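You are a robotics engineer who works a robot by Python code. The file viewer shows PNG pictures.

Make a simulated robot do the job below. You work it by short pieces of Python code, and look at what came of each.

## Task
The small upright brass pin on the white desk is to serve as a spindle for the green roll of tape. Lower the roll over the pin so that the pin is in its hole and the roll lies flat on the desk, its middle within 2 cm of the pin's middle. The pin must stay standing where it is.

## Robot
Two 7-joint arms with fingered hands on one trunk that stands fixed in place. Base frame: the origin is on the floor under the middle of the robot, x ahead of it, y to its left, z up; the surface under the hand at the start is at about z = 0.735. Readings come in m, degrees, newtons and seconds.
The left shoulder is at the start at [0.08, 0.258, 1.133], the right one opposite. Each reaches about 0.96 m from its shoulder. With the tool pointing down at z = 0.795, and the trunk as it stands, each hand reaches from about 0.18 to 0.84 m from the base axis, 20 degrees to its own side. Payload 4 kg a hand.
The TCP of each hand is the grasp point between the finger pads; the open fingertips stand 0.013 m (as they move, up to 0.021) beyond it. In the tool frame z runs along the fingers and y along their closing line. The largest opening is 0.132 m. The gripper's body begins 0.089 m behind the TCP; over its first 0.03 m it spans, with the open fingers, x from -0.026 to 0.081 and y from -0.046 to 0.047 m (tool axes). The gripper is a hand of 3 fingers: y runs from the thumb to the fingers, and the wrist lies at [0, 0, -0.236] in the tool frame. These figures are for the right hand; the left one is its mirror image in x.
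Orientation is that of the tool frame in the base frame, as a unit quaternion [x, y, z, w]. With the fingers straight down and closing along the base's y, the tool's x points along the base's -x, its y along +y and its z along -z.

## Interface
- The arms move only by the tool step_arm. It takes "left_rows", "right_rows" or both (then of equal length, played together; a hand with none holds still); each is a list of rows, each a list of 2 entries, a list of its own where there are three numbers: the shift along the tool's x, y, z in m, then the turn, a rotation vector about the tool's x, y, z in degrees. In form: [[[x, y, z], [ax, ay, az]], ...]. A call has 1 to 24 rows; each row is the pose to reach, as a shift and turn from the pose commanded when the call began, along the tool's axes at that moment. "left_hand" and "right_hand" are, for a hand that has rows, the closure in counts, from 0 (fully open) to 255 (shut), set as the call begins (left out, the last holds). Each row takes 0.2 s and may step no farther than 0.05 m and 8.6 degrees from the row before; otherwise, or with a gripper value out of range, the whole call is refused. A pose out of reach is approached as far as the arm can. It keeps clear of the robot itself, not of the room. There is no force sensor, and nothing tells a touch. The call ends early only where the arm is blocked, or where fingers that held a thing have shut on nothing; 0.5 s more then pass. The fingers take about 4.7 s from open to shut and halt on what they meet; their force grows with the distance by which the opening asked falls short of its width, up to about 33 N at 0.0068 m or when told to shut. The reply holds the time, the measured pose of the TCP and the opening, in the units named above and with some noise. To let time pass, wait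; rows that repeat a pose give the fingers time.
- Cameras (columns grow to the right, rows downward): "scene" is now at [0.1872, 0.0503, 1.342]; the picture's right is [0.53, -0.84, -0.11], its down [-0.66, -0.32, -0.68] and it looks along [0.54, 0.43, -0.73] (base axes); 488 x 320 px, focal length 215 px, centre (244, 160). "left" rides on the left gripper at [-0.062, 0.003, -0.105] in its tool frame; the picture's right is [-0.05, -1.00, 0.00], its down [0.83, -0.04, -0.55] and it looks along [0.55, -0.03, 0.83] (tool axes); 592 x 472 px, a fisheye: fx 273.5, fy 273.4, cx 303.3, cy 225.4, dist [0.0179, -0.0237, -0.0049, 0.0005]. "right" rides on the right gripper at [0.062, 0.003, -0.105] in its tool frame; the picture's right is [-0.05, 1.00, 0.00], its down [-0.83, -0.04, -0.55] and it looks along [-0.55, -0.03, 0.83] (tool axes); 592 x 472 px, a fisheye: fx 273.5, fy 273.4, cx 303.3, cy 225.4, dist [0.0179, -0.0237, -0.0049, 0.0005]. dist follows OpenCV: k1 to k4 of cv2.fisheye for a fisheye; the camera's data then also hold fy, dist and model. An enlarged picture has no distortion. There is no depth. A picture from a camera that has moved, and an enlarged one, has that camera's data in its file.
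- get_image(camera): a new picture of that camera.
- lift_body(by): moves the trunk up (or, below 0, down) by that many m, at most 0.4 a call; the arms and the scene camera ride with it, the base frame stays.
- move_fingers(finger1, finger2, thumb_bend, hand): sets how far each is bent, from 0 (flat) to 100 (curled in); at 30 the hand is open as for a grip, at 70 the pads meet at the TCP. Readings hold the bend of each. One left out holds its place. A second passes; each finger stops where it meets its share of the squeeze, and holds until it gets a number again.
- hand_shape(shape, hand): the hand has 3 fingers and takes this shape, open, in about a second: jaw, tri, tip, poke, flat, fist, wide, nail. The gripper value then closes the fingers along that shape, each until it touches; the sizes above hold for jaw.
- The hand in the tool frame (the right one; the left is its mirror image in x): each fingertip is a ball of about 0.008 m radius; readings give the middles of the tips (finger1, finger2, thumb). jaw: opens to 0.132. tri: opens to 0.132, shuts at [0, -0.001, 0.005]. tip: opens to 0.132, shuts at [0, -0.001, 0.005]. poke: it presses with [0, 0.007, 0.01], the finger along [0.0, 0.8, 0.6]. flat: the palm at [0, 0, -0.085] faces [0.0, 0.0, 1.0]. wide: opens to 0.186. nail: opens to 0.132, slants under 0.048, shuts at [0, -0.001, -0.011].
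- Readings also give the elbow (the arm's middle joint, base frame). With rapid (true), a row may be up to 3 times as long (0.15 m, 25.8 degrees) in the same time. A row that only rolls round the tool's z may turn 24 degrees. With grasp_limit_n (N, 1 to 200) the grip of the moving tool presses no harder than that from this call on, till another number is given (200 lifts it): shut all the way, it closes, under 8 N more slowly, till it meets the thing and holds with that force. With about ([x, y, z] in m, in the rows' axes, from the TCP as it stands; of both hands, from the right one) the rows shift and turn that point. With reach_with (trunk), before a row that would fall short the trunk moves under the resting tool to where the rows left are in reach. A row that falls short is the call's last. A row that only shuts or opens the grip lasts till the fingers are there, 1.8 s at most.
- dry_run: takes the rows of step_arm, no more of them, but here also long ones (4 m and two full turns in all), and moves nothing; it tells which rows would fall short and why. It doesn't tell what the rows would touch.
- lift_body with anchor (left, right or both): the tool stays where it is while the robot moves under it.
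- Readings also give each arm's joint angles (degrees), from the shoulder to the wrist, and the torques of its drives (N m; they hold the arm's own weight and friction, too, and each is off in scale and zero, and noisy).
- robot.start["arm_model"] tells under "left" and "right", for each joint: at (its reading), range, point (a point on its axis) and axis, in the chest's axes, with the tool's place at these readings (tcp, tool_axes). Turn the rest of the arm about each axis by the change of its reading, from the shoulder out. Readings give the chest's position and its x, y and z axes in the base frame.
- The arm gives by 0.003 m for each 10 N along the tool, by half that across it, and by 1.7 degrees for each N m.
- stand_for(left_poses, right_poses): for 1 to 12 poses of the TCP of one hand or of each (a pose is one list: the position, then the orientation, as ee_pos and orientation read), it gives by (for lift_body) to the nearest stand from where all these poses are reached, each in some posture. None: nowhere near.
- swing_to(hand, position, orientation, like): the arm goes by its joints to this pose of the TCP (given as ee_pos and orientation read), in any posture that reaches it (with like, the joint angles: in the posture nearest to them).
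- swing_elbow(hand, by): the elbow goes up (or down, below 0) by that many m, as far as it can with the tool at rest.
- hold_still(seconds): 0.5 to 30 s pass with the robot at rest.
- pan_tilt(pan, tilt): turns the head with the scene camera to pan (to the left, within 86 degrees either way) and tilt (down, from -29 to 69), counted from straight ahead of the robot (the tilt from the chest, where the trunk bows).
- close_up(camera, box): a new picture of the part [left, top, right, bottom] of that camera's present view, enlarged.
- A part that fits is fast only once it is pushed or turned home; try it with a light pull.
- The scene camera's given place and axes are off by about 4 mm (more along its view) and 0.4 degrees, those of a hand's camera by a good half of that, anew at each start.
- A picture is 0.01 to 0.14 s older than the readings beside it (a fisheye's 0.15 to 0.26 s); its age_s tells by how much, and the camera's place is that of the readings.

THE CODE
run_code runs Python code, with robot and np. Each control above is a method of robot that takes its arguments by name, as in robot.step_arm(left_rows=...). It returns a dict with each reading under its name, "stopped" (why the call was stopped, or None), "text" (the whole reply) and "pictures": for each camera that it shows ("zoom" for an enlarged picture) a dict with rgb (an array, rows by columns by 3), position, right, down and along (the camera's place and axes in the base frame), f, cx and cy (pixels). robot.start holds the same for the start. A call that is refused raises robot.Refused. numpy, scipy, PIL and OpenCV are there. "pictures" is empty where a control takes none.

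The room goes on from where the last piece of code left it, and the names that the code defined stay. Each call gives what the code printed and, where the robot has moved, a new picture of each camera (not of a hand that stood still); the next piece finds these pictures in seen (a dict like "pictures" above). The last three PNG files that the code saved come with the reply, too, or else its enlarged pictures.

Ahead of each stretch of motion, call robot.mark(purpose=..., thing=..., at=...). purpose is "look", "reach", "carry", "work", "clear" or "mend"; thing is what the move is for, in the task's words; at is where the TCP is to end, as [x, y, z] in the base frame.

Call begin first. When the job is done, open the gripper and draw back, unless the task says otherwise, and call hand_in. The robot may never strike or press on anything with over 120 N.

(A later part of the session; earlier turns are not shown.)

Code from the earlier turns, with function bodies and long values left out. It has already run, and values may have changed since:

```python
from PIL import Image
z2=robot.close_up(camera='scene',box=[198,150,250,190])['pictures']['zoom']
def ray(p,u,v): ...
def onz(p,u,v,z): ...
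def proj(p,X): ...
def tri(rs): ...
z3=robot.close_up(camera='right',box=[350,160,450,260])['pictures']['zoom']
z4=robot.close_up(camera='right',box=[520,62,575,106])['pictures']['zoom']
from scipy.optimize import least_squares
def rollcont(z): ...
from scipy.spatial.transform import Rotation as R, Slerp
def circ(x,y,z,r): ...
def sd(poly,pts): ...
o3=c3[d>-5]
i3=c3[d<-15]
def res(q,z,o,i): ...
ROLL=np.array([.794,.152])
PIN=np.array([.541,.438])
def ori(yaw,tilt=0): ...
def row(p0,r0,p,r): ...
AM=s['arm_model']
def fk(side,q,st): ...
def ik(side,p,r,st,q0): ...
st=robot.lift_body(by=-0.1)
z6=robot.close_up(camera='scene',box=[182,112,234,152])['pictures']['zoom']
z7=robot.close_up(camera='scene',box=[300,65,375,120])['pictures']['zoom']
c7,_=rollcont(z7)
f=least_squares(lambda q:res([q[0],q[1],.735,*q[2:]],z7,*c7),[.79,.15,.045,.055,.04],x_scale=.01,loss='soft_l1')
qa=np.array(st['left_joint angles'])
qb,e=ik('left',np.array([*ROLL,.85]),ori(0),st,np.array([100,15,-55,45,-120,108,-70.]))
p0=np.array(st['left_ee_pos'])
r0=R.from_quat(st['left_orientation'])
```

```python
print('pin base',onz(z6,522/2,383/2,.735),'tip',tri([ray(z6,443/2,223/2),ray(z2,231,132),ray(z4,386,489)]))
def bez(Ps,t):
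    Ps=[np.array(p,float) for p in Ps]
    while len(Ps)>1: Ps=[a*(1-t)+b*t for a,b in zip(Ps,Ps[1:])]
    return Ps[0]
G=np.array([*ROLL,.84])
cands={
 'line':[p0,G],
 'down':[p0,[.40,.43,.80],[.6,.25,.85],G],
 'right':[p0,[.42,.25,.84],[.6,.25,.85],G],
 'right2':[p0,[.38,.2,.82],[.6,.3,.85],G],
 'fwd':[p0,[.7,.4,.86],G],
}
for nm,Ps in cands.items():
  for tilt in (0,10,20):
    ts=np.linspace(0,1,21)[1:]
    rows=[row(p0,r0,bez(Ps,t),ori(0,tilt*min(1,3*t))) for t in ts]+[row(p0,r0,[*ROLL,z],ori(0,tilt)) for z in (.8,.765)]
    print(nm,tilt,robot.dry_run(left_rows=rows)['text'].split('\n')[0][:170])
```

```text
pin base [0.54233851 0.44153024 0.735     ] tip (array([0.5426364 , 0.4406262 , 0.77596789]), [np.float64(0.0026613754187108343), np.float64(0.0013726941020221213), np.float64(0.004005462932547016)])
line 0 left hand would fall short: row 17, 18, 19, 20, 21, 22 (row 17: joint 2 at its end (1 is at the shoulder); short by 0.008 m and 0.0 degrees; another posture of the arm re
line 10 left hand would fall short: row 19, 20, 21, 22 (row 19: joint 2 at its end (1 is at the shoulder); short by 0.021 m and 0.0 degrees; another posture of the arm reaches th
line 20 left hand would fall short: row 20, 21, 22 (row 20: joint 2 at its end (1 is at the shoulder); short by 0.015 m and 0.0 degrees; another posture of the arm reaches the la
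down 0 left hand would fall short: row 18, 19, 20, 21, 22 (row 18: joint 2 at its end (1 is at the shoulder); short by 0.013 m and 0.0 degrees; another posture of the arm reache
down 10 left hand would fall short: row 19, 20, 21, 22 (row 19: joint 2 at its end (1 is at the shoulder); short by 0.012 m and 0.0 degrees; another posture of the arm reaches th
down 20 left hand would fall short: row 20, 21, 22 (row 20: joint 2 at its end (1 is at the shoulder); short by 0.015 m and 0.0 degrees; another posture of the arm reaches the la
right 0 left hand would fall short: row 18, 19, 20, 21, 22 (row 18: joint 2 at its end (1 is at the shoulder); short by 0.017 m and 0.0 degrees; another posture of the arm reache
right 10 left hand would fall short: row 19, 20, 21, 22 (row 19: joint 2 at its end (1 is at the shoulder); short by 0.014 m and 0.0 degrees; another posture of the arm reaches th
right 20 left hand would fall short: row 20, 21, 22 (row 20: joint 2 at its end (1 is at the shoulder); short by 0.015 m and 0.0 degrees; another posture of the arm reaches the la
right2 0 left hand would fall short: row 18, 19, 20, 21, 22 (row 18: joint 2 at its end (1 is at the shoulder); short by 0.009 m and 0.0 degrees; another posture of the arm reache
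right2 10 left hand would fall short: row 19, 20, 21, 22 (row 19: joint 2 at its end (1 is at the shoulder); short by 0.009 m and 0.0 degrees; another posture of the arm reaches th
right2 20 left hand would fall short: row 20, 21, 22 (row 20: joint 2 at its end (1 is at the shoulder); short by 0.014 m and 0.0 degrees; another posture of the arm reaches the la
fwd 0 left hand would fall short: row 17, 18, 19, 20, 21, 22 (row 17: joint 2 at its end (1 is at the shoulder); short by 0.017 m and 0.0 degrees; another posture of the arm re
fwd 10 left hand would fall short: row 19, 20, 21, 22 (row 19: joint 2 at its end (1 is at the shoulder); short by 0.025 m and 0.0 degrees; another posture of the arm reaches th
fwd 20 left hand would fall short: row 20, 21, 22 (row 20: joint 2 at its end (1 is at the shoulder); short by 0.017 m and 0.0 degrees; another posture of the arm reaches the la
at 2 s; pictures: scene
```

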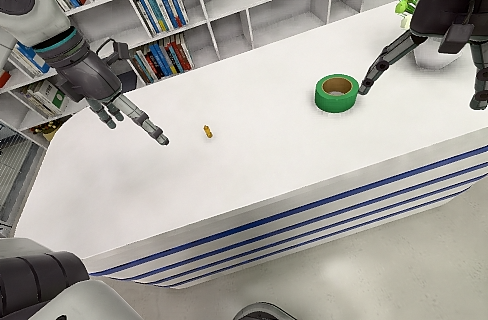

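```python
tips=np.array([[-.012,.082,.013],[.012,.082,.013],[0,-.084,.013]])
def ik2(p,r,st,q0,j6):
    lo,hi=np.array(AM['left']['range']).T
    def f(q):
        P,M,_=fk('left',q,st)
        return np.r_[(P-p)*100,(R.from_matrix(M)*r.inv()).as_rotvec()*30,(q[5]-j6)*.02,(q-q0)*1e-4]
    o=least_squares(f,q0,bounds=(lo,hi));return o.x,np.linalg.norm(o.fun[:3])/100
for fr in (.2,.3,.4,.5,.6,.7,.8):
  for z in (.92,.88):
    xy=p0[:2]+(ROLL-p0[:2])*fr;p=np.array([*xy,z])
    for j6 in (110,102):
        qb,e=ik2(p,ori(0),st,np.array([90,60,-50,95,-90,108,-70.]),j6)
        L=[fk('left',qa+(qb-qa)*t,st) for t in np.linspace(0,1,21)]
        zmin=min((P+tips@M.T)[:,2].min() for P,M,_ in L);u=(p-p0)/np.linalg.norm(p-p0)
        print(p.round(3),qb.round(),round(e,3),'tip zmin %.3f dev %.3f tilt %.0f'%(zmin,max(np.linalg.norm(np.cross(P-p0,u)) for P,_,_ in L),max(np.degrees(np.arccos(min(1,-M[2,2]))) for _,M,_ in L)))
```

```text
[0.47  0.376 0.92 ] [115.  84. -71. 115. -80. 110. -57.] 0.0 tip zmin 0.889 dev 0.024 tilt 7
[0.47  0.376 0.92 ] [ 170.   83. -129.  115.  -76.  105.  -59.] 0.0 tip zmin 0.884 dev 0.043 tilt 10
[0.47  0.376 0.88 ] [ 65.  82. -24. 117. -86. 110. -57.] 0.0 tip zmin 0.867 dev 0.009 tilt 5
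[0.47  0.376 0.88 ] [ 158.   86. -121.  118.  -81.  102.  -58.] 0.0 tip zmin 0.867 dev 0.041 tilt 8
[0.51  0.348 0.92 ] [114.  75. -71. 109. -82. 110. -54.] 0.0 tip zmin 0.873 dev 0.026 tilt 12
[0.51  0.348 0.92 ] [ 150.   75. -111.  110.  -76.  102.  -56.] 0.0 tip zmin 0.869 dev 0.049 tilt 15
[0.51  0.348 0.88 ] [ 91.  75. -50. 112. -88. 110. -54.] 0.0 tip zmin 0.855 dev 0.018 tilt 9
[0.51  0.348 0.88 ] [126.  78. -90. 112. -82. 102. -55.] 0.0 tip zmin 0.857 dev 0.031 tilt 12
[0.551 0.32  0.92 ] [114.  67. -71. 103. -84. 110. -53.] 0.0 tip zmin 0.855 dev 0.033 tilt 16
[0.551 0.32  0.92 ] [137.  68. -99. 103. -77. 102. -54.] 0.0 tip zmin 0.854 dev 0.048 tilt 19
[0.551 0.32  0.88 ] [ 99.  66. -59. 105. -90. 110. -53.] 0.0 tip zmin 0.838 dev 0.032 tilt 14
[0.551 0.32  0.88 ] [121.  69. -85. 105. -83. 102. -53.] 0.0 tip zmin 0.840 dev 0.032 tilt 16
[0.591 0.292 0.92 ] [114.  59. -72.  95. -87. 110. -52.] 0.0 tip zmin 0.836 dev 0.047 tilt 21
[0.591 0.292 0.92 ] [131.  60. -94.  95. -79. 102. -53.] 0.0 tip zmin 0.837 dev 0.051 tilt 24
[0.591 0.292 0.88 ] [102.  58. -62.  98. -93. 110. -52.] 0.0 tip zmin 0.819 dev 0.049 tilt 19
[0.591 0.292 0.88 ] [119.  61. -83.  98. -85. 102. -53.] 0.0 tip zmin 0.823 dev 0.037 tilt 21
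[0.632 0.264 0.92 ] [114.  50. -72.  87. -90. 110. -53.] 0.0 tip zmin 0.814 dev 0.066 tilt 26
[0.632 0.264 0.92 ] [128.  52. -91.  87. -81. 102. -54.] 0.0 tip zmin 0.817 dev 0.056 tilt 29
[0.632 0.264 0.88 ] [104.  50. -64.  89. -95. 110. -53.] 0.0 tip zmin 0.798 dev 0.070 tilt 23
[0.632 0.264 0.88 ] [118.  53. -83.  89. -87. 102. -53.] 0.0 tip zmin 0.803 dev 0.054 tilt 26
[0.672 0.236 0.92 ] [114.  42. -71.  77. -93. 110. -55.] 0.0 tip zmin 0.790 dev 0.090 tilt 31
[0.672 0.236 0.92 ] [126.  44. -90.  77. -82. 102. -56.] 0.0 tip zmin 0.795 dev 0.074 tilt 35
[0.672 0.236 0.88 ] [106.  42. -64.  80. -99. 110. -55.] 0.0 tip zmin 0.773 dev 0.094 tilt 28
[0.672 0.236 0.88 ] [117.  45. -82.  79. -88. 102. -55.] 0.0 tip zmin 0.780 dev 0.075 tilt 32
[0.713 0.208 0.92 ] [114.  34. -70.  66. -97. 110. -58.] 0.0 tip zmin 0.760 dev 0.119 tilt 36
[0.713 0.208 0.92 ] [125.  35. -89.  66. -84. 102. -58.] 0.0 tip zmin 0.767 dev 0.098 tilt 40
[0.713 0.208 0.88 ] [ 107.   34.  -64.   69. -103.  110.  -58.] 0.0 tip zmin 0.744 dev 0.125 tilt 33
[0.713 0.208 0.88 ] [117.  36. -82.  68. -90. 102. -57.] 0.0 tip zmin 0.753 dev 0.101 tilt 37
at 2 s; pictures: none, as the robot has not moved
```

```python
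def show(st):
    for k in ('stopped','time_s','left_ee_pos','left_orientation','left_gripper_width','left_bend','left_fingertips','left_joint angles','left_joint torques','left_elbow','chest position'): print(k,st.get(k))
robot.mark(purpose='reach',thing='green roll of tape',at=[.794,.152,.765])
pc=np.array([.551,.32,.90]);rc=ori(0)
st=robot.swing_to(hand='left',position=pc.tolist(),orientation=rc.as_quat().tolist(),like=[110,67,-70,104,-85,108,-53]);show(st)
G=np.array([*ROLL,.825])
ts=np.linspace(0,1,11)[1:];ts=(1-np.cos(np.pi*ts))/2*.7+.3*ts
rows=[row(pc,rc,bez([pc,[.67,.245,.88],[.785,.158,.87],G],t),rc) for t in ts]
d=robot.dry_run(left_rows=rows+[row(pc,rc,[*ROLL,.765],rc)]);print(d['text'])
if st['stopped'] is None and 'fall short' not in d['text']:
    st=robot.step_arm(left_rows=rows,left_hand=0);pc=G;show(st)
```

```text
stopped None
time_s 9.0
left_ee_pos [0.5507, 0.3192, 0.9001]
left_orientation [-0.002, 1.0, -0.002, 0.0]
left_gripper_width 0.1318
left_bend [30.0, 30.0, 30.0]
left_fingertips [[-0.0126, 0.0732, 0.005], [0.0122, 0.0736, 0.0045], [-0.0001, -0.0747, 0.0035]]
left_joint angles [110.8, 67.9, -69.4, 105.1, -85.3, 108.7, -51.8]
left_joint torques [14.24, 0.43, 9.07, -0.64, 0.82, -0.03, -0.02]
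left_elbow [0.2877, 0.5613, 1.0176]
chest position [0.1019, 0.0015, 1.0236]
every row is in reach
left fingertips at the last pose, as now bent (base frame): [[0.806, 0.226, 0.76], [0.782, 0.226, 0.76], [0.794, 0.077, 0.761]]
Traceback (most recent call last):
  File "code12", line 12, in <module>
    st=robot.step_arm(left_rows=rows,left_hand=0);pc=G;show(st)
Refused: row 4 steps farther than a row can; nothing moved
at 9 s; pictures: scene, right, left
```

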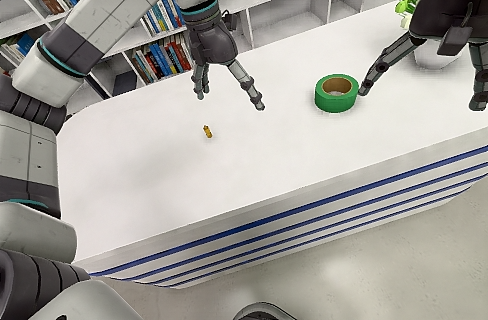

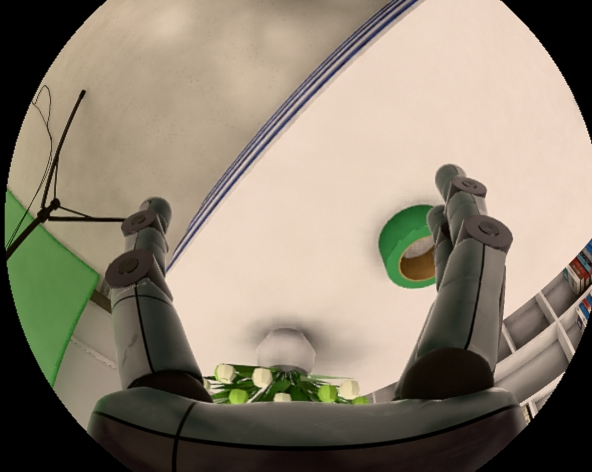

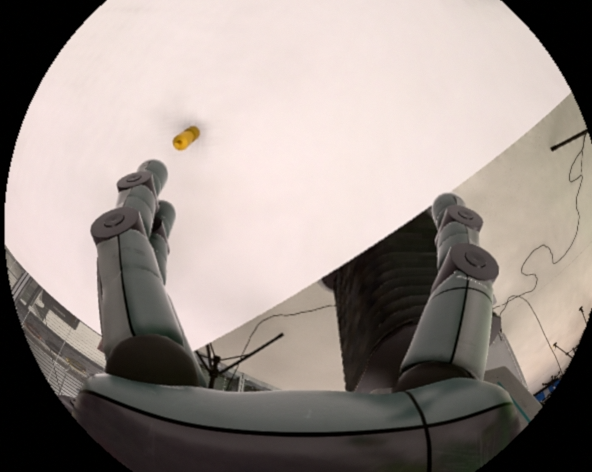

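```python
z8=robot.close_up(camera='left',box=[156,108,216,168])['pictures']['zoom'];Image.fromarray(z8['rgb']).save('a.png')
def path(Ps,n):
    C=np.array([bez(Ps,t) for t in np.linspace(0,1,300)]);L=np.r_[0,np.cumsum(np.linalg.norm(np.diff(C,axis=0),axis=1))]
    ts=np.linspace(0,1,n+1)[1:];ts=(1-np.cos(np.pi*ts))/2*.7+.3*ts
    out=np.stack([np.interp(ts*L[-1],L,C[:,i]) for i in range(3)],1)
    assert np.linalg.norm(np.diff(np.r_[[C[0]],out],axis=0),axis=1).max()<.049
    return out
rows=[row(pc,rc,p,rc) for p in path([pc,[.67,.245,.88],[.785,.158,.87],G],12)]
st=robot.step_arm(left_rows=rows,left_hand=0);pc=G;show(st)
```

```text
stopped None
time_s 12.0
left_ee_pos [0.7955, 0.1495, 0.827]
left_orientation [-0.002, 1.0, -0.001, -0.001]
left_gripper_width 0.1318
left_bend [30.0, 30.0, 30.0]
left_fingertips [[-0.0126, 0.0732, 0.005], [0.0122, 0.0736, 0.0045], [-0.0001, -0.0747, 0.0035]]
left_joint angles [111.8, 17.6, -76.4, 42.6, -100.2, 98.7, -65.6]
left_joint torques [25.31, 0.1, 7.09, 1.5, 0.89, -0.06, 0.08]
left_elbow [0.4651, 0.3304, 1.0181]
chest position [0.1017, -0.0001, 1.0228]
at 12 s; pictures: scene, left, a.png
```

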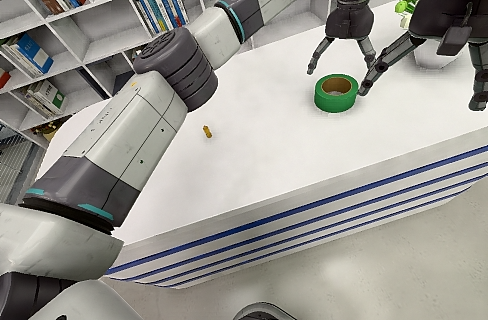

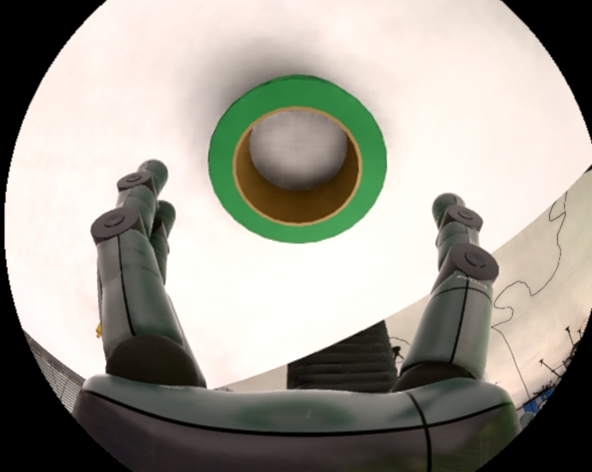

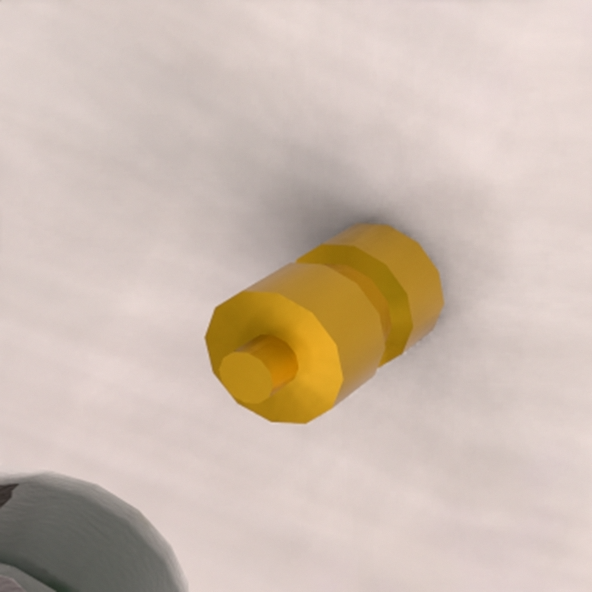

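```python
print('pin',onz(z8,381,286,.735),onz(z8,246,378,.776),tri([ray(z8,246,378),ray(z6,443/2,223/2),ray(z2,231,132),ray(z4,386,489)]))
g=robot.get_image(camera='left');l1=g['pictures']['left'];print(g['text'][:300],l1['position'])
cl,_=rollcont(l1)
f=least_squares(lambda q:res([q[0],q[1],.735,.047,*q[2:]],l1,*cl),[.79,.15,.055,.04],x_scale=.01,loss='soft_l1');print(f.x.round(4),np.std(f.fun))
f=least_squares(lambda q:np.r_[res(q,l1,*cl)*3,res(q,z3,o3,i3)*.5],[.79,.15,.735,.047,.055,.04],x_scale=.01);print(f.x.round(4),np.std(f.fun))
```

```text
pin [0.54135535 0.43526213 0.735     ] [0.54077487 0.43609676 0.776     ] (array([0.54147151, 0.43752988, 0.77822898]), [np.float64(0.00228713933555305), np.float64(0.003295787334641481), np.float64(0.002431482849591887), np.float64(0.0035909563321633664)])
taken [0.8581 0.1525 0.9311]
[0.7968 0.1526 0.0535 0.0386] 0.42370156792847985
[0.7954 0.1525 0.7299 0.0486 0.0548 0.0395] 1.141989900776658
at 12 s; pictures: none, as the robot has not moved
```

```python
pm=np.array(st['left_ee_pos'])
T=np.array([.796,.1525,.764])
rows=[row(pm,rc,p,rc) for p in path([pm,[T[0],T[1],.81],T],5)]
st=robot.step_arm(left_rows=rows);show(st)
Image.fromarray(robot.get_image(camera='left')['pictures']['left']['rgb']).save('a.png')
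if st['stopped'] is None:
    st=robot.step_arm(left_rows=[[[0,0,0],[0,0,0]]],left_hand=255,grasp_limit_n=20);show(st)
```

```text
stopped None
time_s 14.0
left_ee_pos [0.7965, 0.155, 0.7624]
left_orientation [-0.002, 1.0, -0.001, -0.001]
left_gripper_width 0.1318
left_bend [30.0, 30.0, 30.0]
left_fingertips [[-0.0126, 0.0732, 0.005], [0.0122, 0.0736, 0.0045], [-0.0001, -0.0747, 0.0035]]
left_joint angles [106.7, 18.8, -77.6, 43.9, -101.2, 93.5, -65.6]
left_joint torques [25.71, 0.36, 7.31, 1.06, 0.92, -0.02, -0.01]
left_elbow [0.4608, 0.341, 0.987]
chest position [0.1018, -0.0001, 1.0228]
stopped None
time_s 16.3
left_ee_pos [0.7965, 0.1548, 0.7621]
left_orientation [-0.001, 1.0, 0.0, 0.0]
left_gripper_width 0.0974
left_bend [40.0, 42.0, 41.0]
left_fingertips [[-0.0113, 0.0572, 0.0053], [0.012, 0.055, 0.0058], [0.0007, -0.0581, 0.0038]]
left_joint angles [106.7, 18.8, -77.7, 43.9, -101.2, 93.5, -65.5]
left_joint torques [26.6, 0.36, 7.35, 0.96, 0.78, 0.01, 0.02]
left_elbow [0.4635, 0.3384, 0.9861]
chest position [0.1018, -0.0002, 1.0227]
at 16 s; pictures: scene, left, a.png
```

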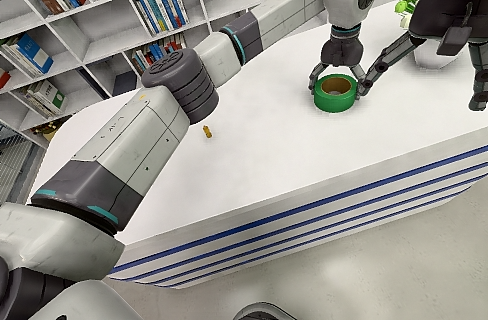

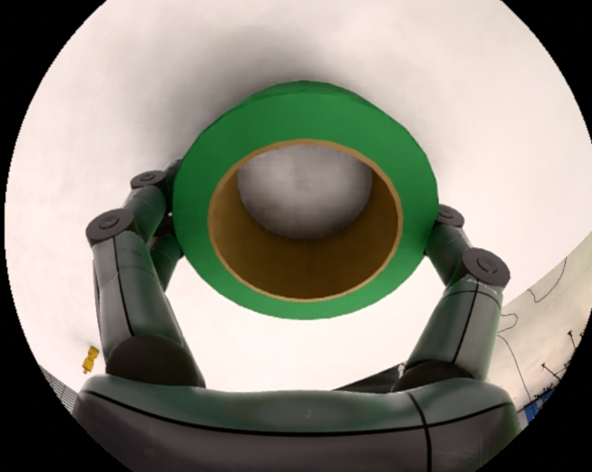

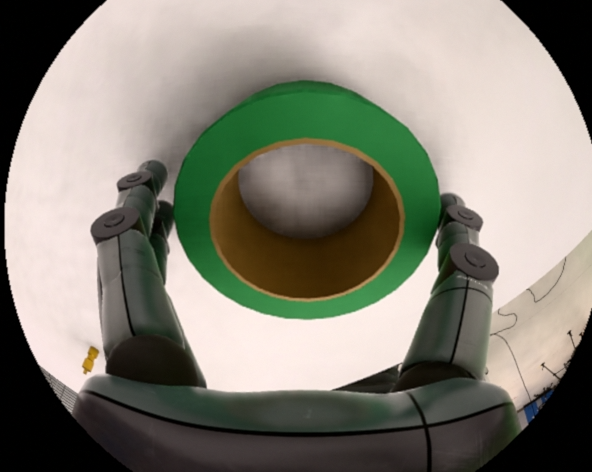

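```python
l2=robot.get_image(camera='left')['pictures']['left'];c2,_=rollcont(l2)
grasp=st
f=least_squares(lambda q:np.r_[res(q[:6],l1,*cl),res([q[6],q[7],*q[2:6]],l2,*c2)],[.79,.15,.735,.047,.055,.04,.79,.15],x_scale=.01,loss='cauchy');print(f.x.round(4),np.median(abs(f.fun)))
fit=f.x
z=robot.close_up(camera='scene',box=[295,55,380,120])['pictures']['zoom'];Image.fromarray(z['rgb']).resize((976,640)).save('a.png')
z=robot.close_up(camera='right',box=[350,180,480,330])['pictures']['zoom'];Image.fromarray(z['rgb']).save('b.png')
```

```text
[0.7975 0.1526 0.7366 0.0471 0.053  0.0381 0.7961 0.1529] 0.47496443303816704
at 16 s; pictures: a.png, b.png
```

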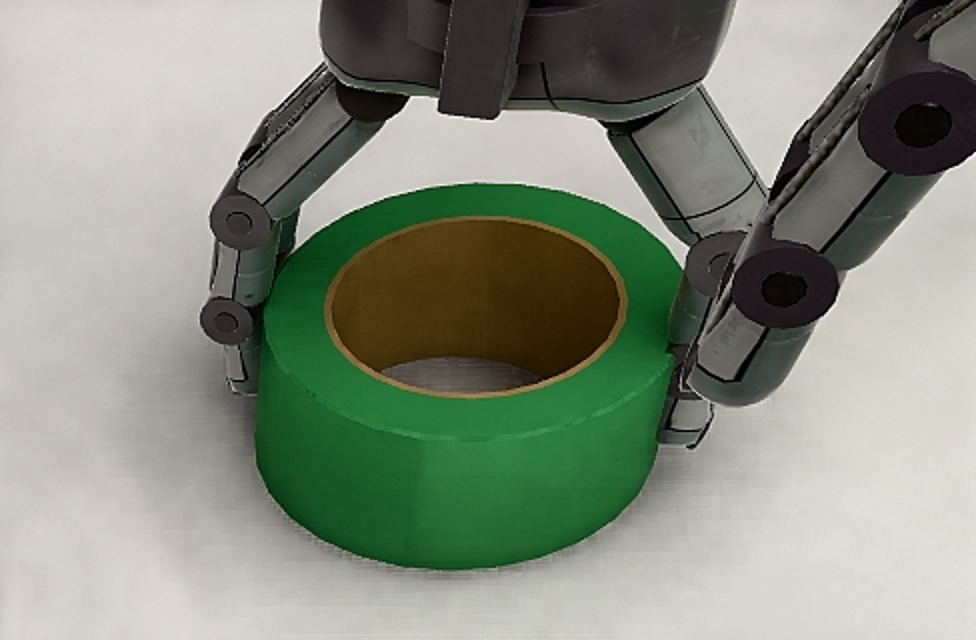

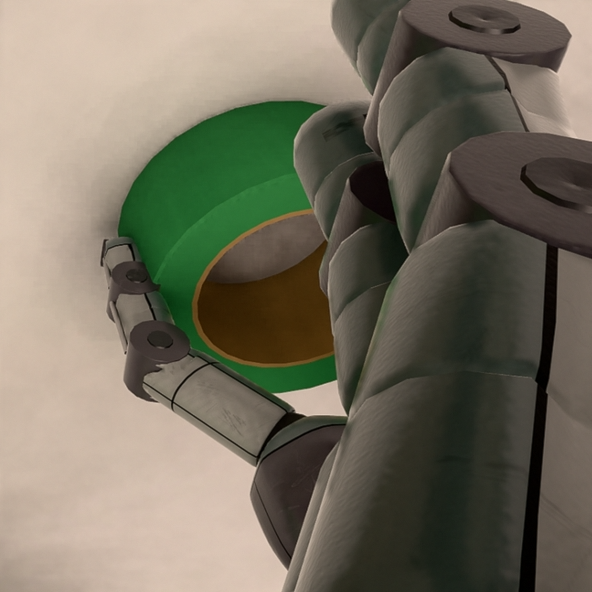

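```python
pm=np.array(st['left_ee_pos']);PIN=np.array([.541,.4365])
off=fit[6:8]-pm[:2];H=np.r_[PIN-off,.835]
W=path([pm,pm+[0,0,.16],[H[0]+.02,H[1]-.02,.89],H],18);print(W.round(3))
rows=[row(pm,rc,p,rc) for p in W]
d=robot.dry_run(left_rows=rows+[row(pm,rc,[H[0],H[1],.76],rc)]);print(d['text'])
if 'fall short' not in d['text']:
    robot.mark(purpose='carry',thing='green roll of tape',at=[float(H[0]),float(H[1]),.762])
    st=robot.step_arm(left_rows=rows);show(st)
```

```text
[[0.796 0.155 0.772]
 [0.795 0.157 0.786]
 [0.79  0.162 0.804]
 [0.781 0.172 0.823]
 [0.768 0.187 0.841]
 [0.75  0.206 0.855]
 [0.73  0.229 0.866]
 [0.708 0.254 0.874]
 [0.685 0.279 0.878]
 [0.662 0.305 0.88 ]
 [0.639 0.331 0.879]
 [0.618 0.355 0.876]
 [0.598 0.377 0.872]
 [0.58  0.396 0.866]
 [0.565 0.412 0.859]
 [0.554 0.425 0.851]
 [0.546 0.434 0.843]
 [0.541 0.438 0.835]]
every row is in reach
left fingertips at the last pose, as now bent (base frame): [[0.551, 0.496, 0.755], [0.527, 0.494, 0.754], [0.539, 0.381, 0.756]]
stopped stopped in row 9 (left hand): the held thing left the tool; the commanded pose is now the measured one
time_s 18.5
left_ee_pos [0.6997, 0.2598, 0.8754]
left_orientation [-0.002, 1.0, -0.002, 0.0]
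left_gripper_width 0.0586
left_bend [55.0, 56.0, 49.0]
left_fingertips [[-0.0119, 0.0321, 0.0048], [0.0124, 0.0313, 0.0058], [-0.0003, -0.0438, 0.0037]]
left_joint angles [111.5, 43.5, -73.1, 74.5, -94.9, 105.6, -59.6]
left_joint torques [21.8, -0.36, 9.18, 0.16, 0.95, 0.13, 0.01]
left_elbow [0.3992, 0.4735, 1.0149]
chest position [0.1015, 0.0002, 1.0227]
at 19 s; pictures: scene, left
```

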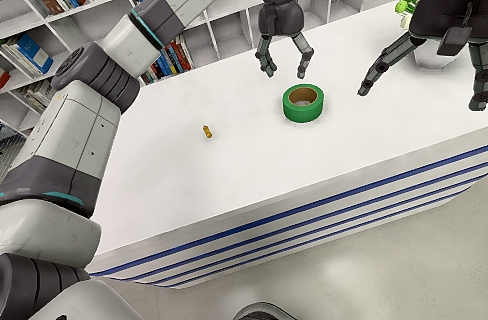

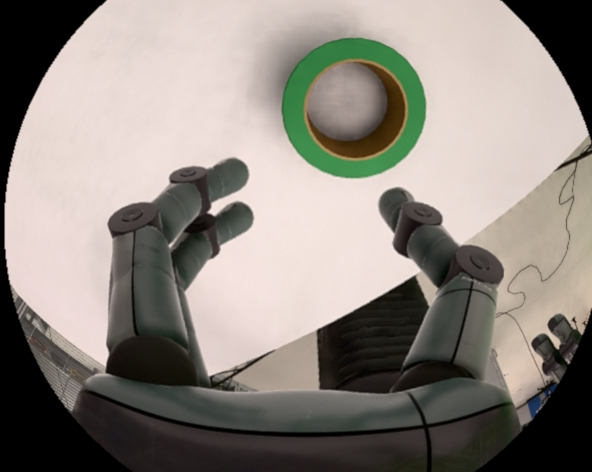

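```python
print(st['text'])
l3=robot.get_image(camera='left')['pictures']['left'];c3_,_=rollcont(l3)
f=least_squares(lambda q:res([q[0],q[1],q[2],.047,.053,.0381],l3,*c3_),[.74,.21,.735],x_scale=.01,loss='soft_l1');print(f.x.round(4),np.std(f.fun));R2=f.x
def intool(p,stt,uv,x):
    pr=np.array(stt['left_ee_pos']);rr=R.from_quat(stt['left_orientation'])
    o,d=ray(p,*uv);o=rr.inv().apply(o-pr);d=rr.inv().apply(d);return (o+d*(x-o[0])/d[0]).round(4)
print('grasp',[intool(l2,grasp,uv,x) for uv,x in (((109,223),-.023),((147,177),-.022),((486,265),-.012),((449,214),-.011))])
print('open',[intool(l2,grasp,uv,x) for uv,x in (((115,221),-.023),((133,180),-.022),((476,261),-.012),((463,216),-.011))])
print('now',[intool(l3,st,uv,x) for uv,x in (((133,215),-.023),((188,174),-.022),((479,263),-.012),((423,213),-.011))])
Image.fromarray(l2['rgb'][60:400,60:540]).resize((1440,1020),Image.LANCZOS).save('a.png')
Image.fromarray(l3['rgb']).save('b.png')
z=robot.close_up(camera='scene',box=[190,0,350,150])['pictures']['zoom'];Image.fromarray(z['rgb']).resize((976,640)).save('c.png')
```

```text
time_s: 18.5
left_ee_pos: [0.6997, 0.2598, 0.8754]
left_orientation: [-0.002, 1.0, -0.002, 0.0]
left_gripper_width: 0.0586
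left_shape: jaw
left_bend: [55.0, 56.0, 49.0]
left_fingertips: [[-0.0119, 0.0321, 0.0048], [0.0124, 0.0313, 0.0058], [-0.0003, -0.0438, 0.0037]]
left_joint angles: [111.5, 43.5, -73.1, 74.5, -94.9, 105.6, -59.6]
left_joint torques: [21.8, -0.36, 9.18, 0.16, 0.95, 0.13, 0.01]
left_elbow: [0.3992, 0.4735, 1.0149]
right_ee_pos: [0.6307, -0.0013, 0.9247]
right_orientation: [-0.001, 1.0, 0.002, -0.002]
right_gripper_width: 0.1319
right_shape: jaw
right_bend: [30.0, 30.0, 30.0]
right_fingertips: [[0.0125, 0.0747, 0.0049], [-0.0117, 0.0737, 0.005], [0.0003, -0.0754, 0.0039]]
right_joint angles: [108.4, 14.5, -63.5, 95.3, 88.6, -115.5, -10.5]
right_joint torques: [23.07, 0.08, 7.8, -0.66, -0.82, -0.09, 0.28]
right_elbow: [0.4674, -0.3172, 1.006]
left joints allow a turn about the tool's z of: [110.0, -230.0]
trunk travel left (down, up): [-0.074, 0.388]
chest position: [0.1015, 0.0002, 1.0227]
chest axes: [[0.9253, -0.0004, -0.3791], [0.0001, 1.0, -0.0008], [0.3791, 0.0007, 0.9253]]
head pan, tilt: [32.6, 36.3]
stopped in row 9 (left hand): the held thing left the tool; the commanded pose is now the measured one
[0.7323 0.2233 0.737 ] 0.4726957756214115
grasp [array([-0.023 ,  0.0547, -0.0523]), array([-0.022 ,  0.0593, -0.0194]), array([-0.012 , -0.0597, -0.051 ]), array([-0.011 , -0.0609, -0.018 ])]
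open [array([-0.023 ,  0.0531, -0.0512]), array([-0.022 ,  0.0645, -0.0219]), array([-0.012 , -0.0564, -0.0489]), array([-0.011 , -0.0679, -0.0188])]
now [array([-0.023 ,  0.0527, -0.0418]), array([-0.022 ,  0.0464, -0.0092]), array([-0.012 , -0.0588, -0.0449]), array([-0.011 , -0.0492, -0.0122])]
at 20 s; pictures: a.png, b.png, c.png
```

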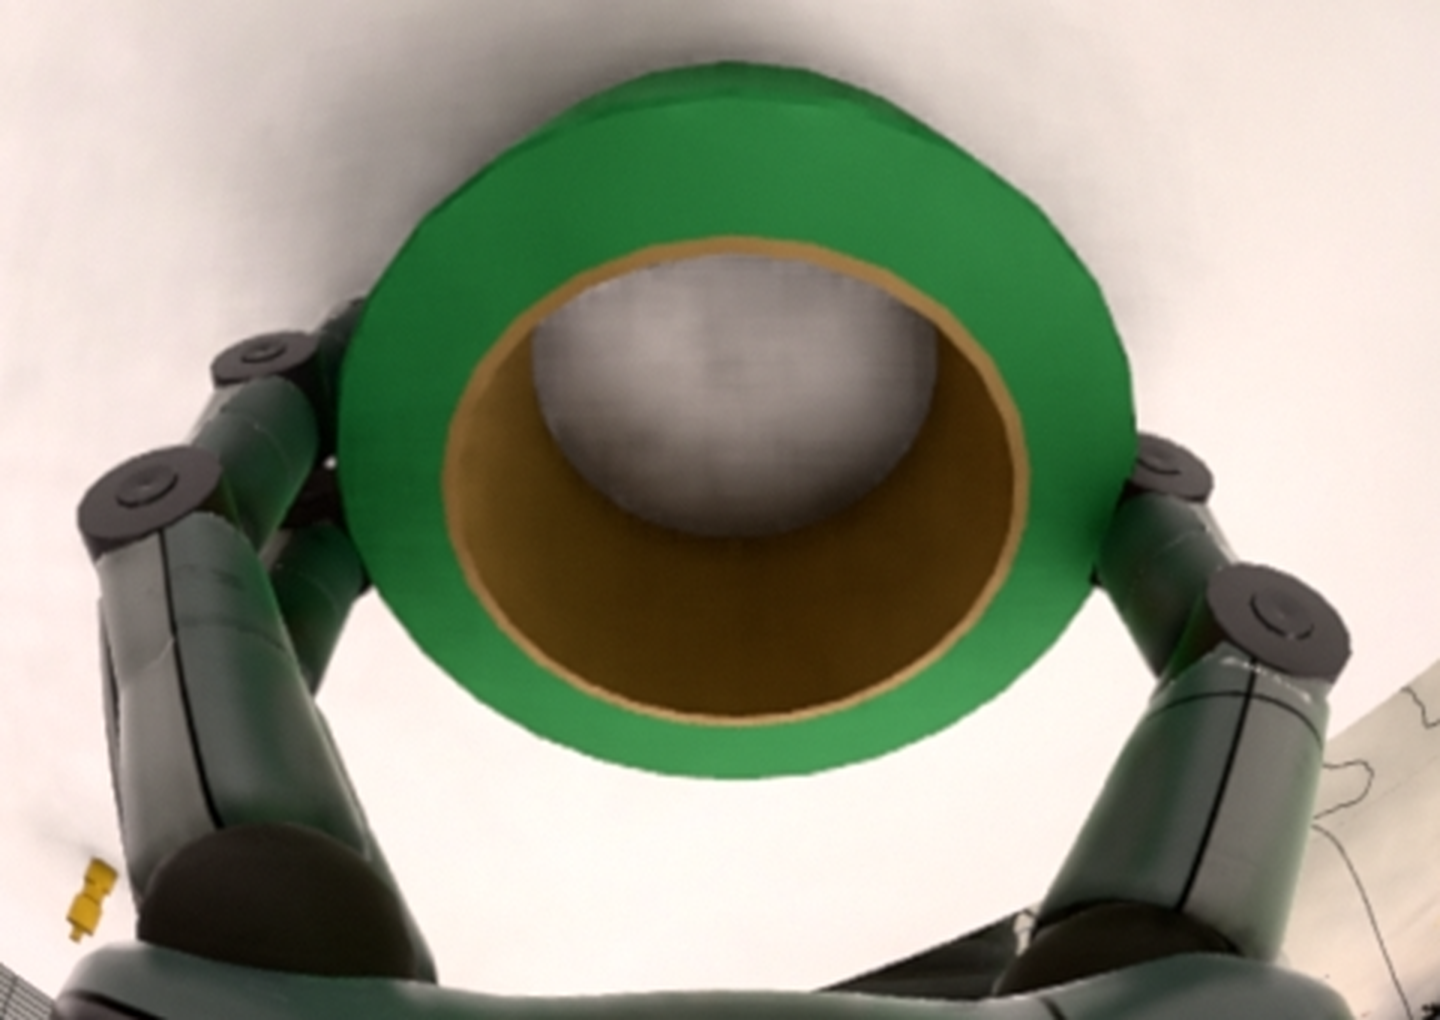

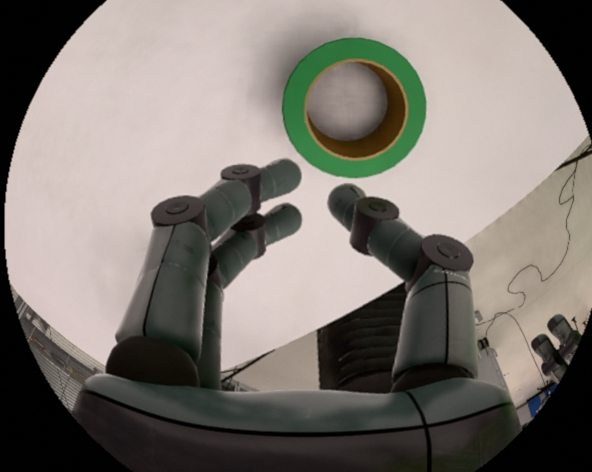

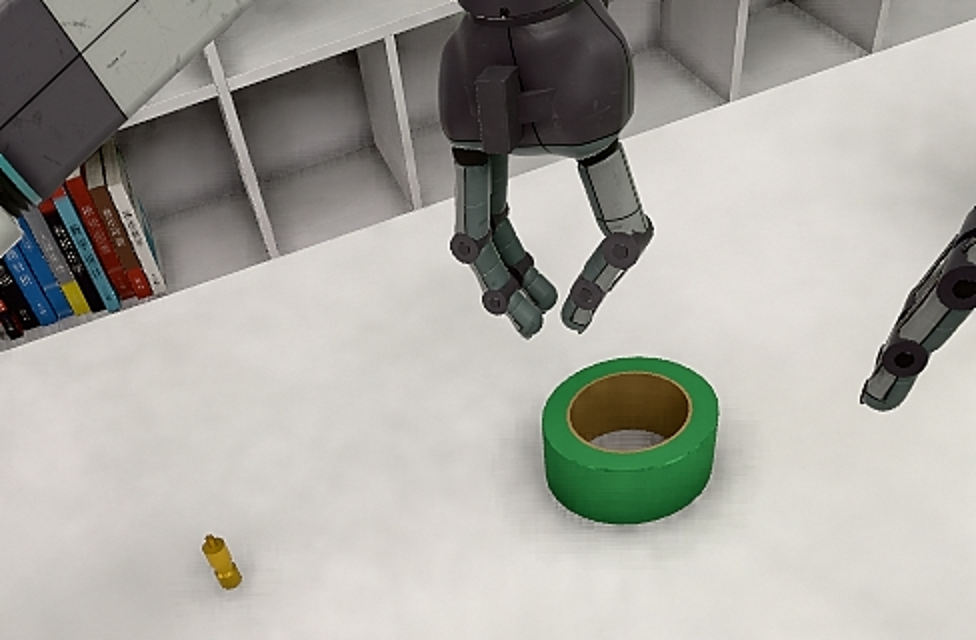

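```python
robot.mark(purpose='mend',thing='green roll of tape',at=[.7315,.2245,.756])
pm=np.array(st['left_ee_pos']);rm=R.from_quat(st['left_orientation'])
G=np.array([.7315,.2245,.815])
rows=[row(pm,rm,p,rc) for p in path([pm,[G[0],G[1],.86],G],12)]
st=robot.step_arm(left_rows=rows,left_hand=0);show(st)
```

```text
stopped None
time_s 23.6
left_ee_pos [0.7314, 0.2249, 0.8132]
left_orientation [-0.002, 1.0, -0.002, -0.001]
left_gripper_width 0.1316
left_bend [30.0, 30.0, 30.0]
left_fingertips [[-0.0126, 0.0744, 0.0044], [0.0121, 0.0745, 0.0047], [-0.0001, -0.0749, 0.0039]]
left_joint angles [107.6, 36.8, -75.2, 67.7, -98.0, 99.6, -60.0]
left_joint torques [23.22, -0.29, 9.15, 0.77, 0.87, 0.07, 0.02]
left_elbow [0.4217, 0.4364, 0.9953]
chest position [0.1015, 0.0004, 1.0228]
at 24 s; pictures: scene, left
```

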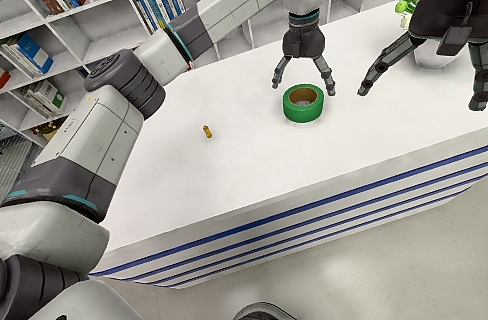

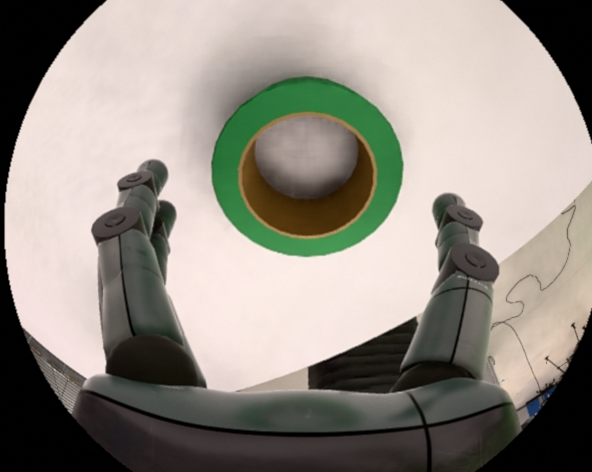

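```python
def fitroll(p,g):
    c,_=rollcont(p)
    f=least_squares(lambda q:res([q[0],q[1],q[2],.047,.053,.0381],p,*c),g,x_scale=.01,loss='cauchy');return f.x,np.median(abs(f.fun))
l4=robot.get_image(camera='left')['pictures']['left']
R2,e=fitroll(l4,R2);print(R2.round(4),e)
pm=np.array(st['left_ee_pos']);T=np.array([R2[0]-.001,R2[1]+.001,.7565])
assert np.linalg.norm(T[:2]-pm[:2])<.01
robot.mark(purpose='mend',thing='green roll of tape',at=T.tolist())
st=robot.step_arm(left_rows=[row(pm,rc,p,rc) for p in path([pm,[T[0],T[1],.80],T],5)]);show(st)
l5=robot.get_image(camera='left')['pictures']['left'];print(fitroll(l5,R2))
if st['stopped'] is None:
    st=robot.step_arm(left_rows=[[[0,0,0],[0,0,0]]],left_hand=255,grasp_limit_n=8);show(st)
    l6=robot.get_image(camera='left')['pictures']['left'];print(fitroll(l6,R2))
z=robot.close_up(camera='scene',box=[262,62,347,127])['pictures']['zoom'];Image.fromarray(z['rgb']).resize((976,640)).save('a.png')
```

```text
[0.7332 0.2229 0.7367] 0.35019827512979873
stopped None
time_s 25.0
left_ee_pos [0.733, 0.2232, 0.7586]
left_orientation [-0.002, 1.0, -0.001, -0.001]
left_gripper_width 0.1316
left_bend [30.0, 30.0, 30.0]
left_fingertips [[-0.0126, 0.0744, 0.0044], [0.0121, 0.0745, 0.0047], [-0.0001, -0.0749, 0.0039]]
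left_joint angles [103.3, 36.7, -76.5, 67.5, -99.6, 94.7, -60.2]
left_joint torques [23.72, 1.22, 9.47, 1.32, 0.88, 0.0, 0.07]
left_elbow [0.4203, 0.4376, 0.9721]
chest position [0.1016, 0.0004, 1.0227]
(array([0.73147466, 0.22296459, 0.73237239]), np.float64(0.5713356224676431))
stopped None
time_s 27.2
left_ee_pos [0.7331, 0.223, 0.759]
left_orientation [-0.002, 1.0, 0.0, -0.001]
left_gripper_width 0.0995
left_bend [40.0, 41.0, 40.0]
left_fingertips [[-0.0116, 0.0567, 0.0056], [0.0121, 0.0555, 0.0061], [-0.0006, -0.059, 0.004]]
left_joint angles [103.3, 36.7, -76.5, 67.6, -99.7, 94.7, -60.1]
left_joint torques [23.51, 0.54, 8.94, 0.58, 0.85, 0.14, 0.06]
left_elbow [0.4211, 0.4381, 0.9732]
chest position [0.1015, 0.0003, 1.0228]
(array([0.73197981, 0.22331181, 0.73481685]), np.float64(0.6204661945348846))
at 27 s; pictures: scene, left, a.png
```

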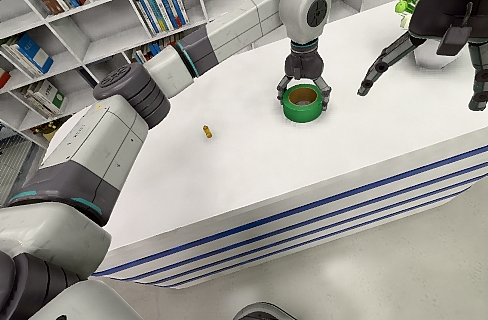

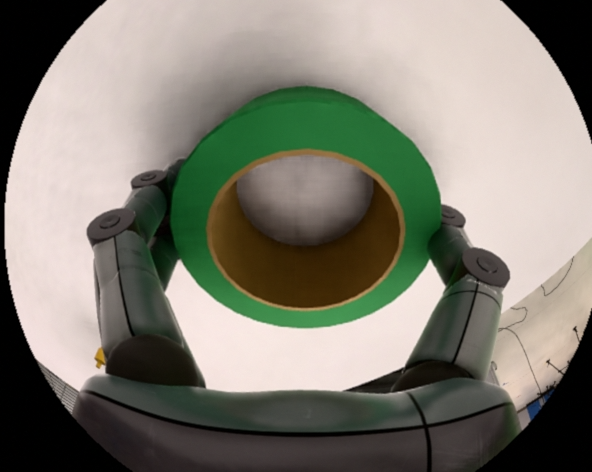

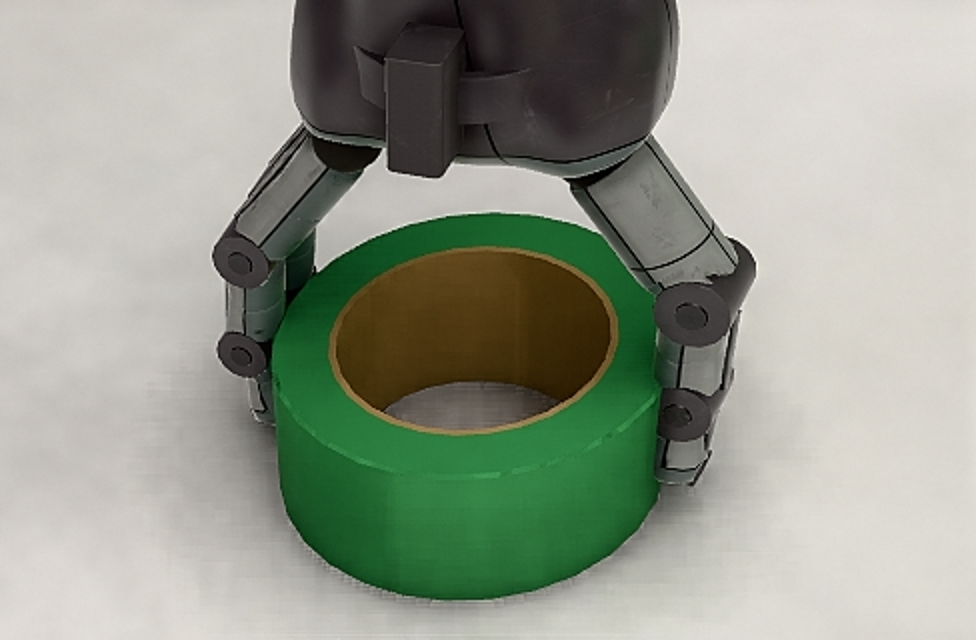

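```python
def toolcam(p,stt):
    pr=np.array(stt['left_ee_pos']);rr=R.from_quat(stt['left_orientation']).inv()
    q=dict(p);q['position']=rr.apply(p['position']-pr)
    for k in ('right','down','along'): q[k]=rr.apply(p[k])
    return q
TC=toolcam(l6,st);TC['position']=np.array([-.062,.003,-.105])
def inhand(p):
    q=dict(TC);q['rgb']=p['rgb'];c,_=rollcont(q)
    def f(v):
        Rm=R.from_rotvec([v[3],v[4],0])
        C=lambda z,r:Rm.apply(circ(0,0,z,r))+v[:3]
        return np.r_[sd(proj(q,np.r_[C(-.0235,.053),C(.0235,.053)]),c[0]),sd(proj(q,C(-.0235,.0381)),c[1])]
    o=least_squares(f,[0,0,0,0,0.],x_scale=[.01]*3+[.1]*2,loss='cauchy')
    return (o.x[:3]*1000).round(1),np.degrees(o.x[3:]).round(1),round(float(np.median(abs(o.fun))),2)
for l in (l2,l5,l6): print(inhand(l))
grasp=st
robot.mark(purpose='carry',thing='green roll of tape',at=[.541,.437,.759])
st=robot.step_arm(left_rows=[[[0,0,-z],[0,0,0]] for z in (.004,.009,.012)]);show(st)
import time
for i in range(4):
    g=robot.get_image(camera='left');print(g.get('time_s'),inhand(g['pictures']['left']))
```

```text
(array([-1.3, -0.8,  2.7]), array([-0. , -0.6]), 0.57)
(array([ 1.4, -1.6,  1.2]), array([-0.3, -0.6]), 0.49)
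(array([ 1. , -1.1, -0.9]), array([-0.1, -0.5]), 0.54)
stopped None
time_s 28.4
left_ee_pos [0.7344, 0.222, 0.7689]
left_orientation [-0.002, 1.0, -0.002, 0.0]
left_gripper_width 0.0989
left_bend [40.0, 41.0, 40.0]
left_fingertips [[-0.0116, 0.0567, 0.0056], [0.0121, 0.0555, 0.0061], [-0.0006, -0.059, 0.004]]
left_joint angles [104.2, 36.6, -76.2, 67.6, -99.4, 95.7, -60.1]
left_joint torques [25.06, 0.23, 9.78, 0.93, 1.09, 0.07, 0.09]
left_elbow [0.4202, 0.4373, 0.9804]
chest position [0.1028, 0.0022, 1.0237]
None (array([ 1. , -1. , -0.6]), array([ 0.1, -0.9]), 0.56)
None (array([ 1. , -1. , -0.7]), array([ 0.1, -1. ]), 0.53)
None (array([ 1. , -1. , -0.6]), array([ 0.1, -1. ]), 0.54)
None (array([ 1. , -1. , -0.6]), array([ 0.1, -1. ]), 0.54)
at 28 s; pictures: scene, left
```

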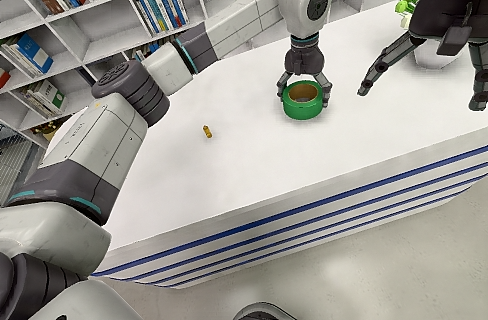

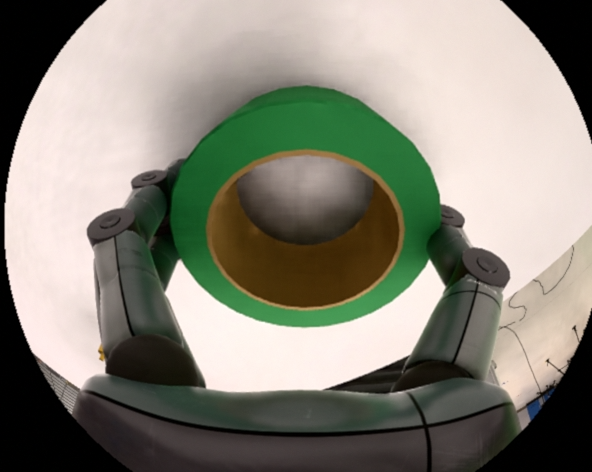

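```python
pm=np.array(st['left_ee_pos']);u=(pm[:2]-PIN)/np.linalg.norm(pm[:2]-PIN)
M1=np.r_[PIN+u*.12,.795]
st=robot.step_arm(left_rows=[row(pm,rc,p,rc) for p in path([pm,M1],12)]);show(st)
g=robot.get_image(camera='left');l7=g['pictures']['left'];print(inhand(l7))
```

```text
stopped None
time_s 31.1
left_ee_pos [0.6199, 0.3512, 0.7957]
left_orientation [-0.002, 1.0, -0.002, 0.0]
left_gripper_width 0.0989
left_bend [40.0, 41.0, 40.0]
left_fingertips [[-0.0116, 0.0567, 0.0056], [0.0121, 0.0555, 0.0061], [-0.0006, -0.059, 0.004]]
left_joint angles [101.1, 64.7, -72.3, 93.8, -94.2, 97.8, -61.7]
left_joint torques [17.64, 1.21, 10.89, 0.08, 1.22, 0.11, -0.02]
left_elbow [0.3023, 0.5508, 0.9873]
chest position [0.1016, 0.0029, 1.0234]
(array([ 1.1, -1. , -0.5]), array([ 0.1, -0.9]), 0.58)
at 31 s; pictures: scene, left
```

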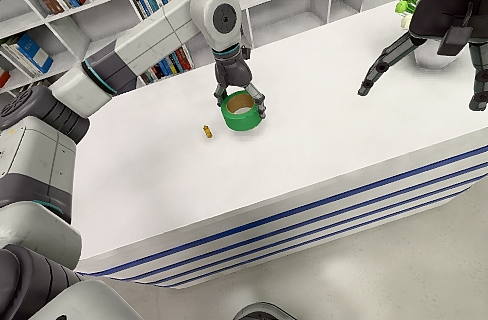

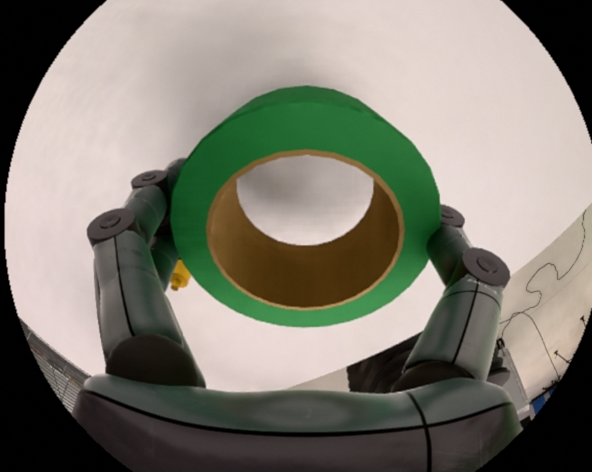

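```python
pm=np.array(st['left_ee_pos']);H=np.r_[PIN+[.001,.001],.824]
W=path([pm,pm+[-.005,.005,.055],[H[0]+.015,H[1]-.015,.835],H],10)
print([(round(float(np.linalg.norm(w[:2]-PIN)),3),round(float(w[2]-.024-.778),3)) for w in W])
st=robot.step_arm(left_rows=[row(pm,rc,p,rc) for p in W]);show(st)
l8=robot.get_image(camera='left')['pictures']['left'];print(inhand(l8))
z9=robot.close_up(camera='left',box=[240,130,370,260])['pictures']['zoom'];Image.fromarray(z9['rgb']).save('a.png')
z10=robot.close_up(camera='scene',box=[145,65,255,155])['pictures']['zoom'];Image.fromarray(z10['rgb']).resize((976,640)).save('b.png')
```

```text
[(0.115, 0.0), (0.111, 0.01), (0.101, 0.021), (0.085, 0.029), (0.067, 0.032), (0.048, 0.033), (0.031, 0.031), (0.016, 0.028), (0.006, 0.025), (0.001, 0.022)]
stopped None
time_s 33.4
left_ee_pos [0.5416, 0.4366, 0.8257]
left_orientation [-0.002, 1.0, -0.002, 0.0]
left_gripper_width 0.0989
left_bend [40.0, 41.0, 40.0]
left_fingertips [[-0.0116, 0.0567, 0.0056], [0.0121, 0.0555, 0.0061], [-0.0006, -0.059, 0.004]]
left_joint angles [99.8, 83.6, -68.9, 103.8, -89.1, 98.8, -69.8]
left_joint torques [12.21, 2.83, 10.14, -0.88, 1.05, -0.04, 0.01]
left_elbow [0.2009, 0.5904, 1.0099]
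chest position [0.1011, 0.0032, 1.0235]
(array([ 1.1, -1. , -0.6]), array([ 0.1, -0.9]), 0.55)
at 33 s; pictures: scene, left, a.png, b.png
```

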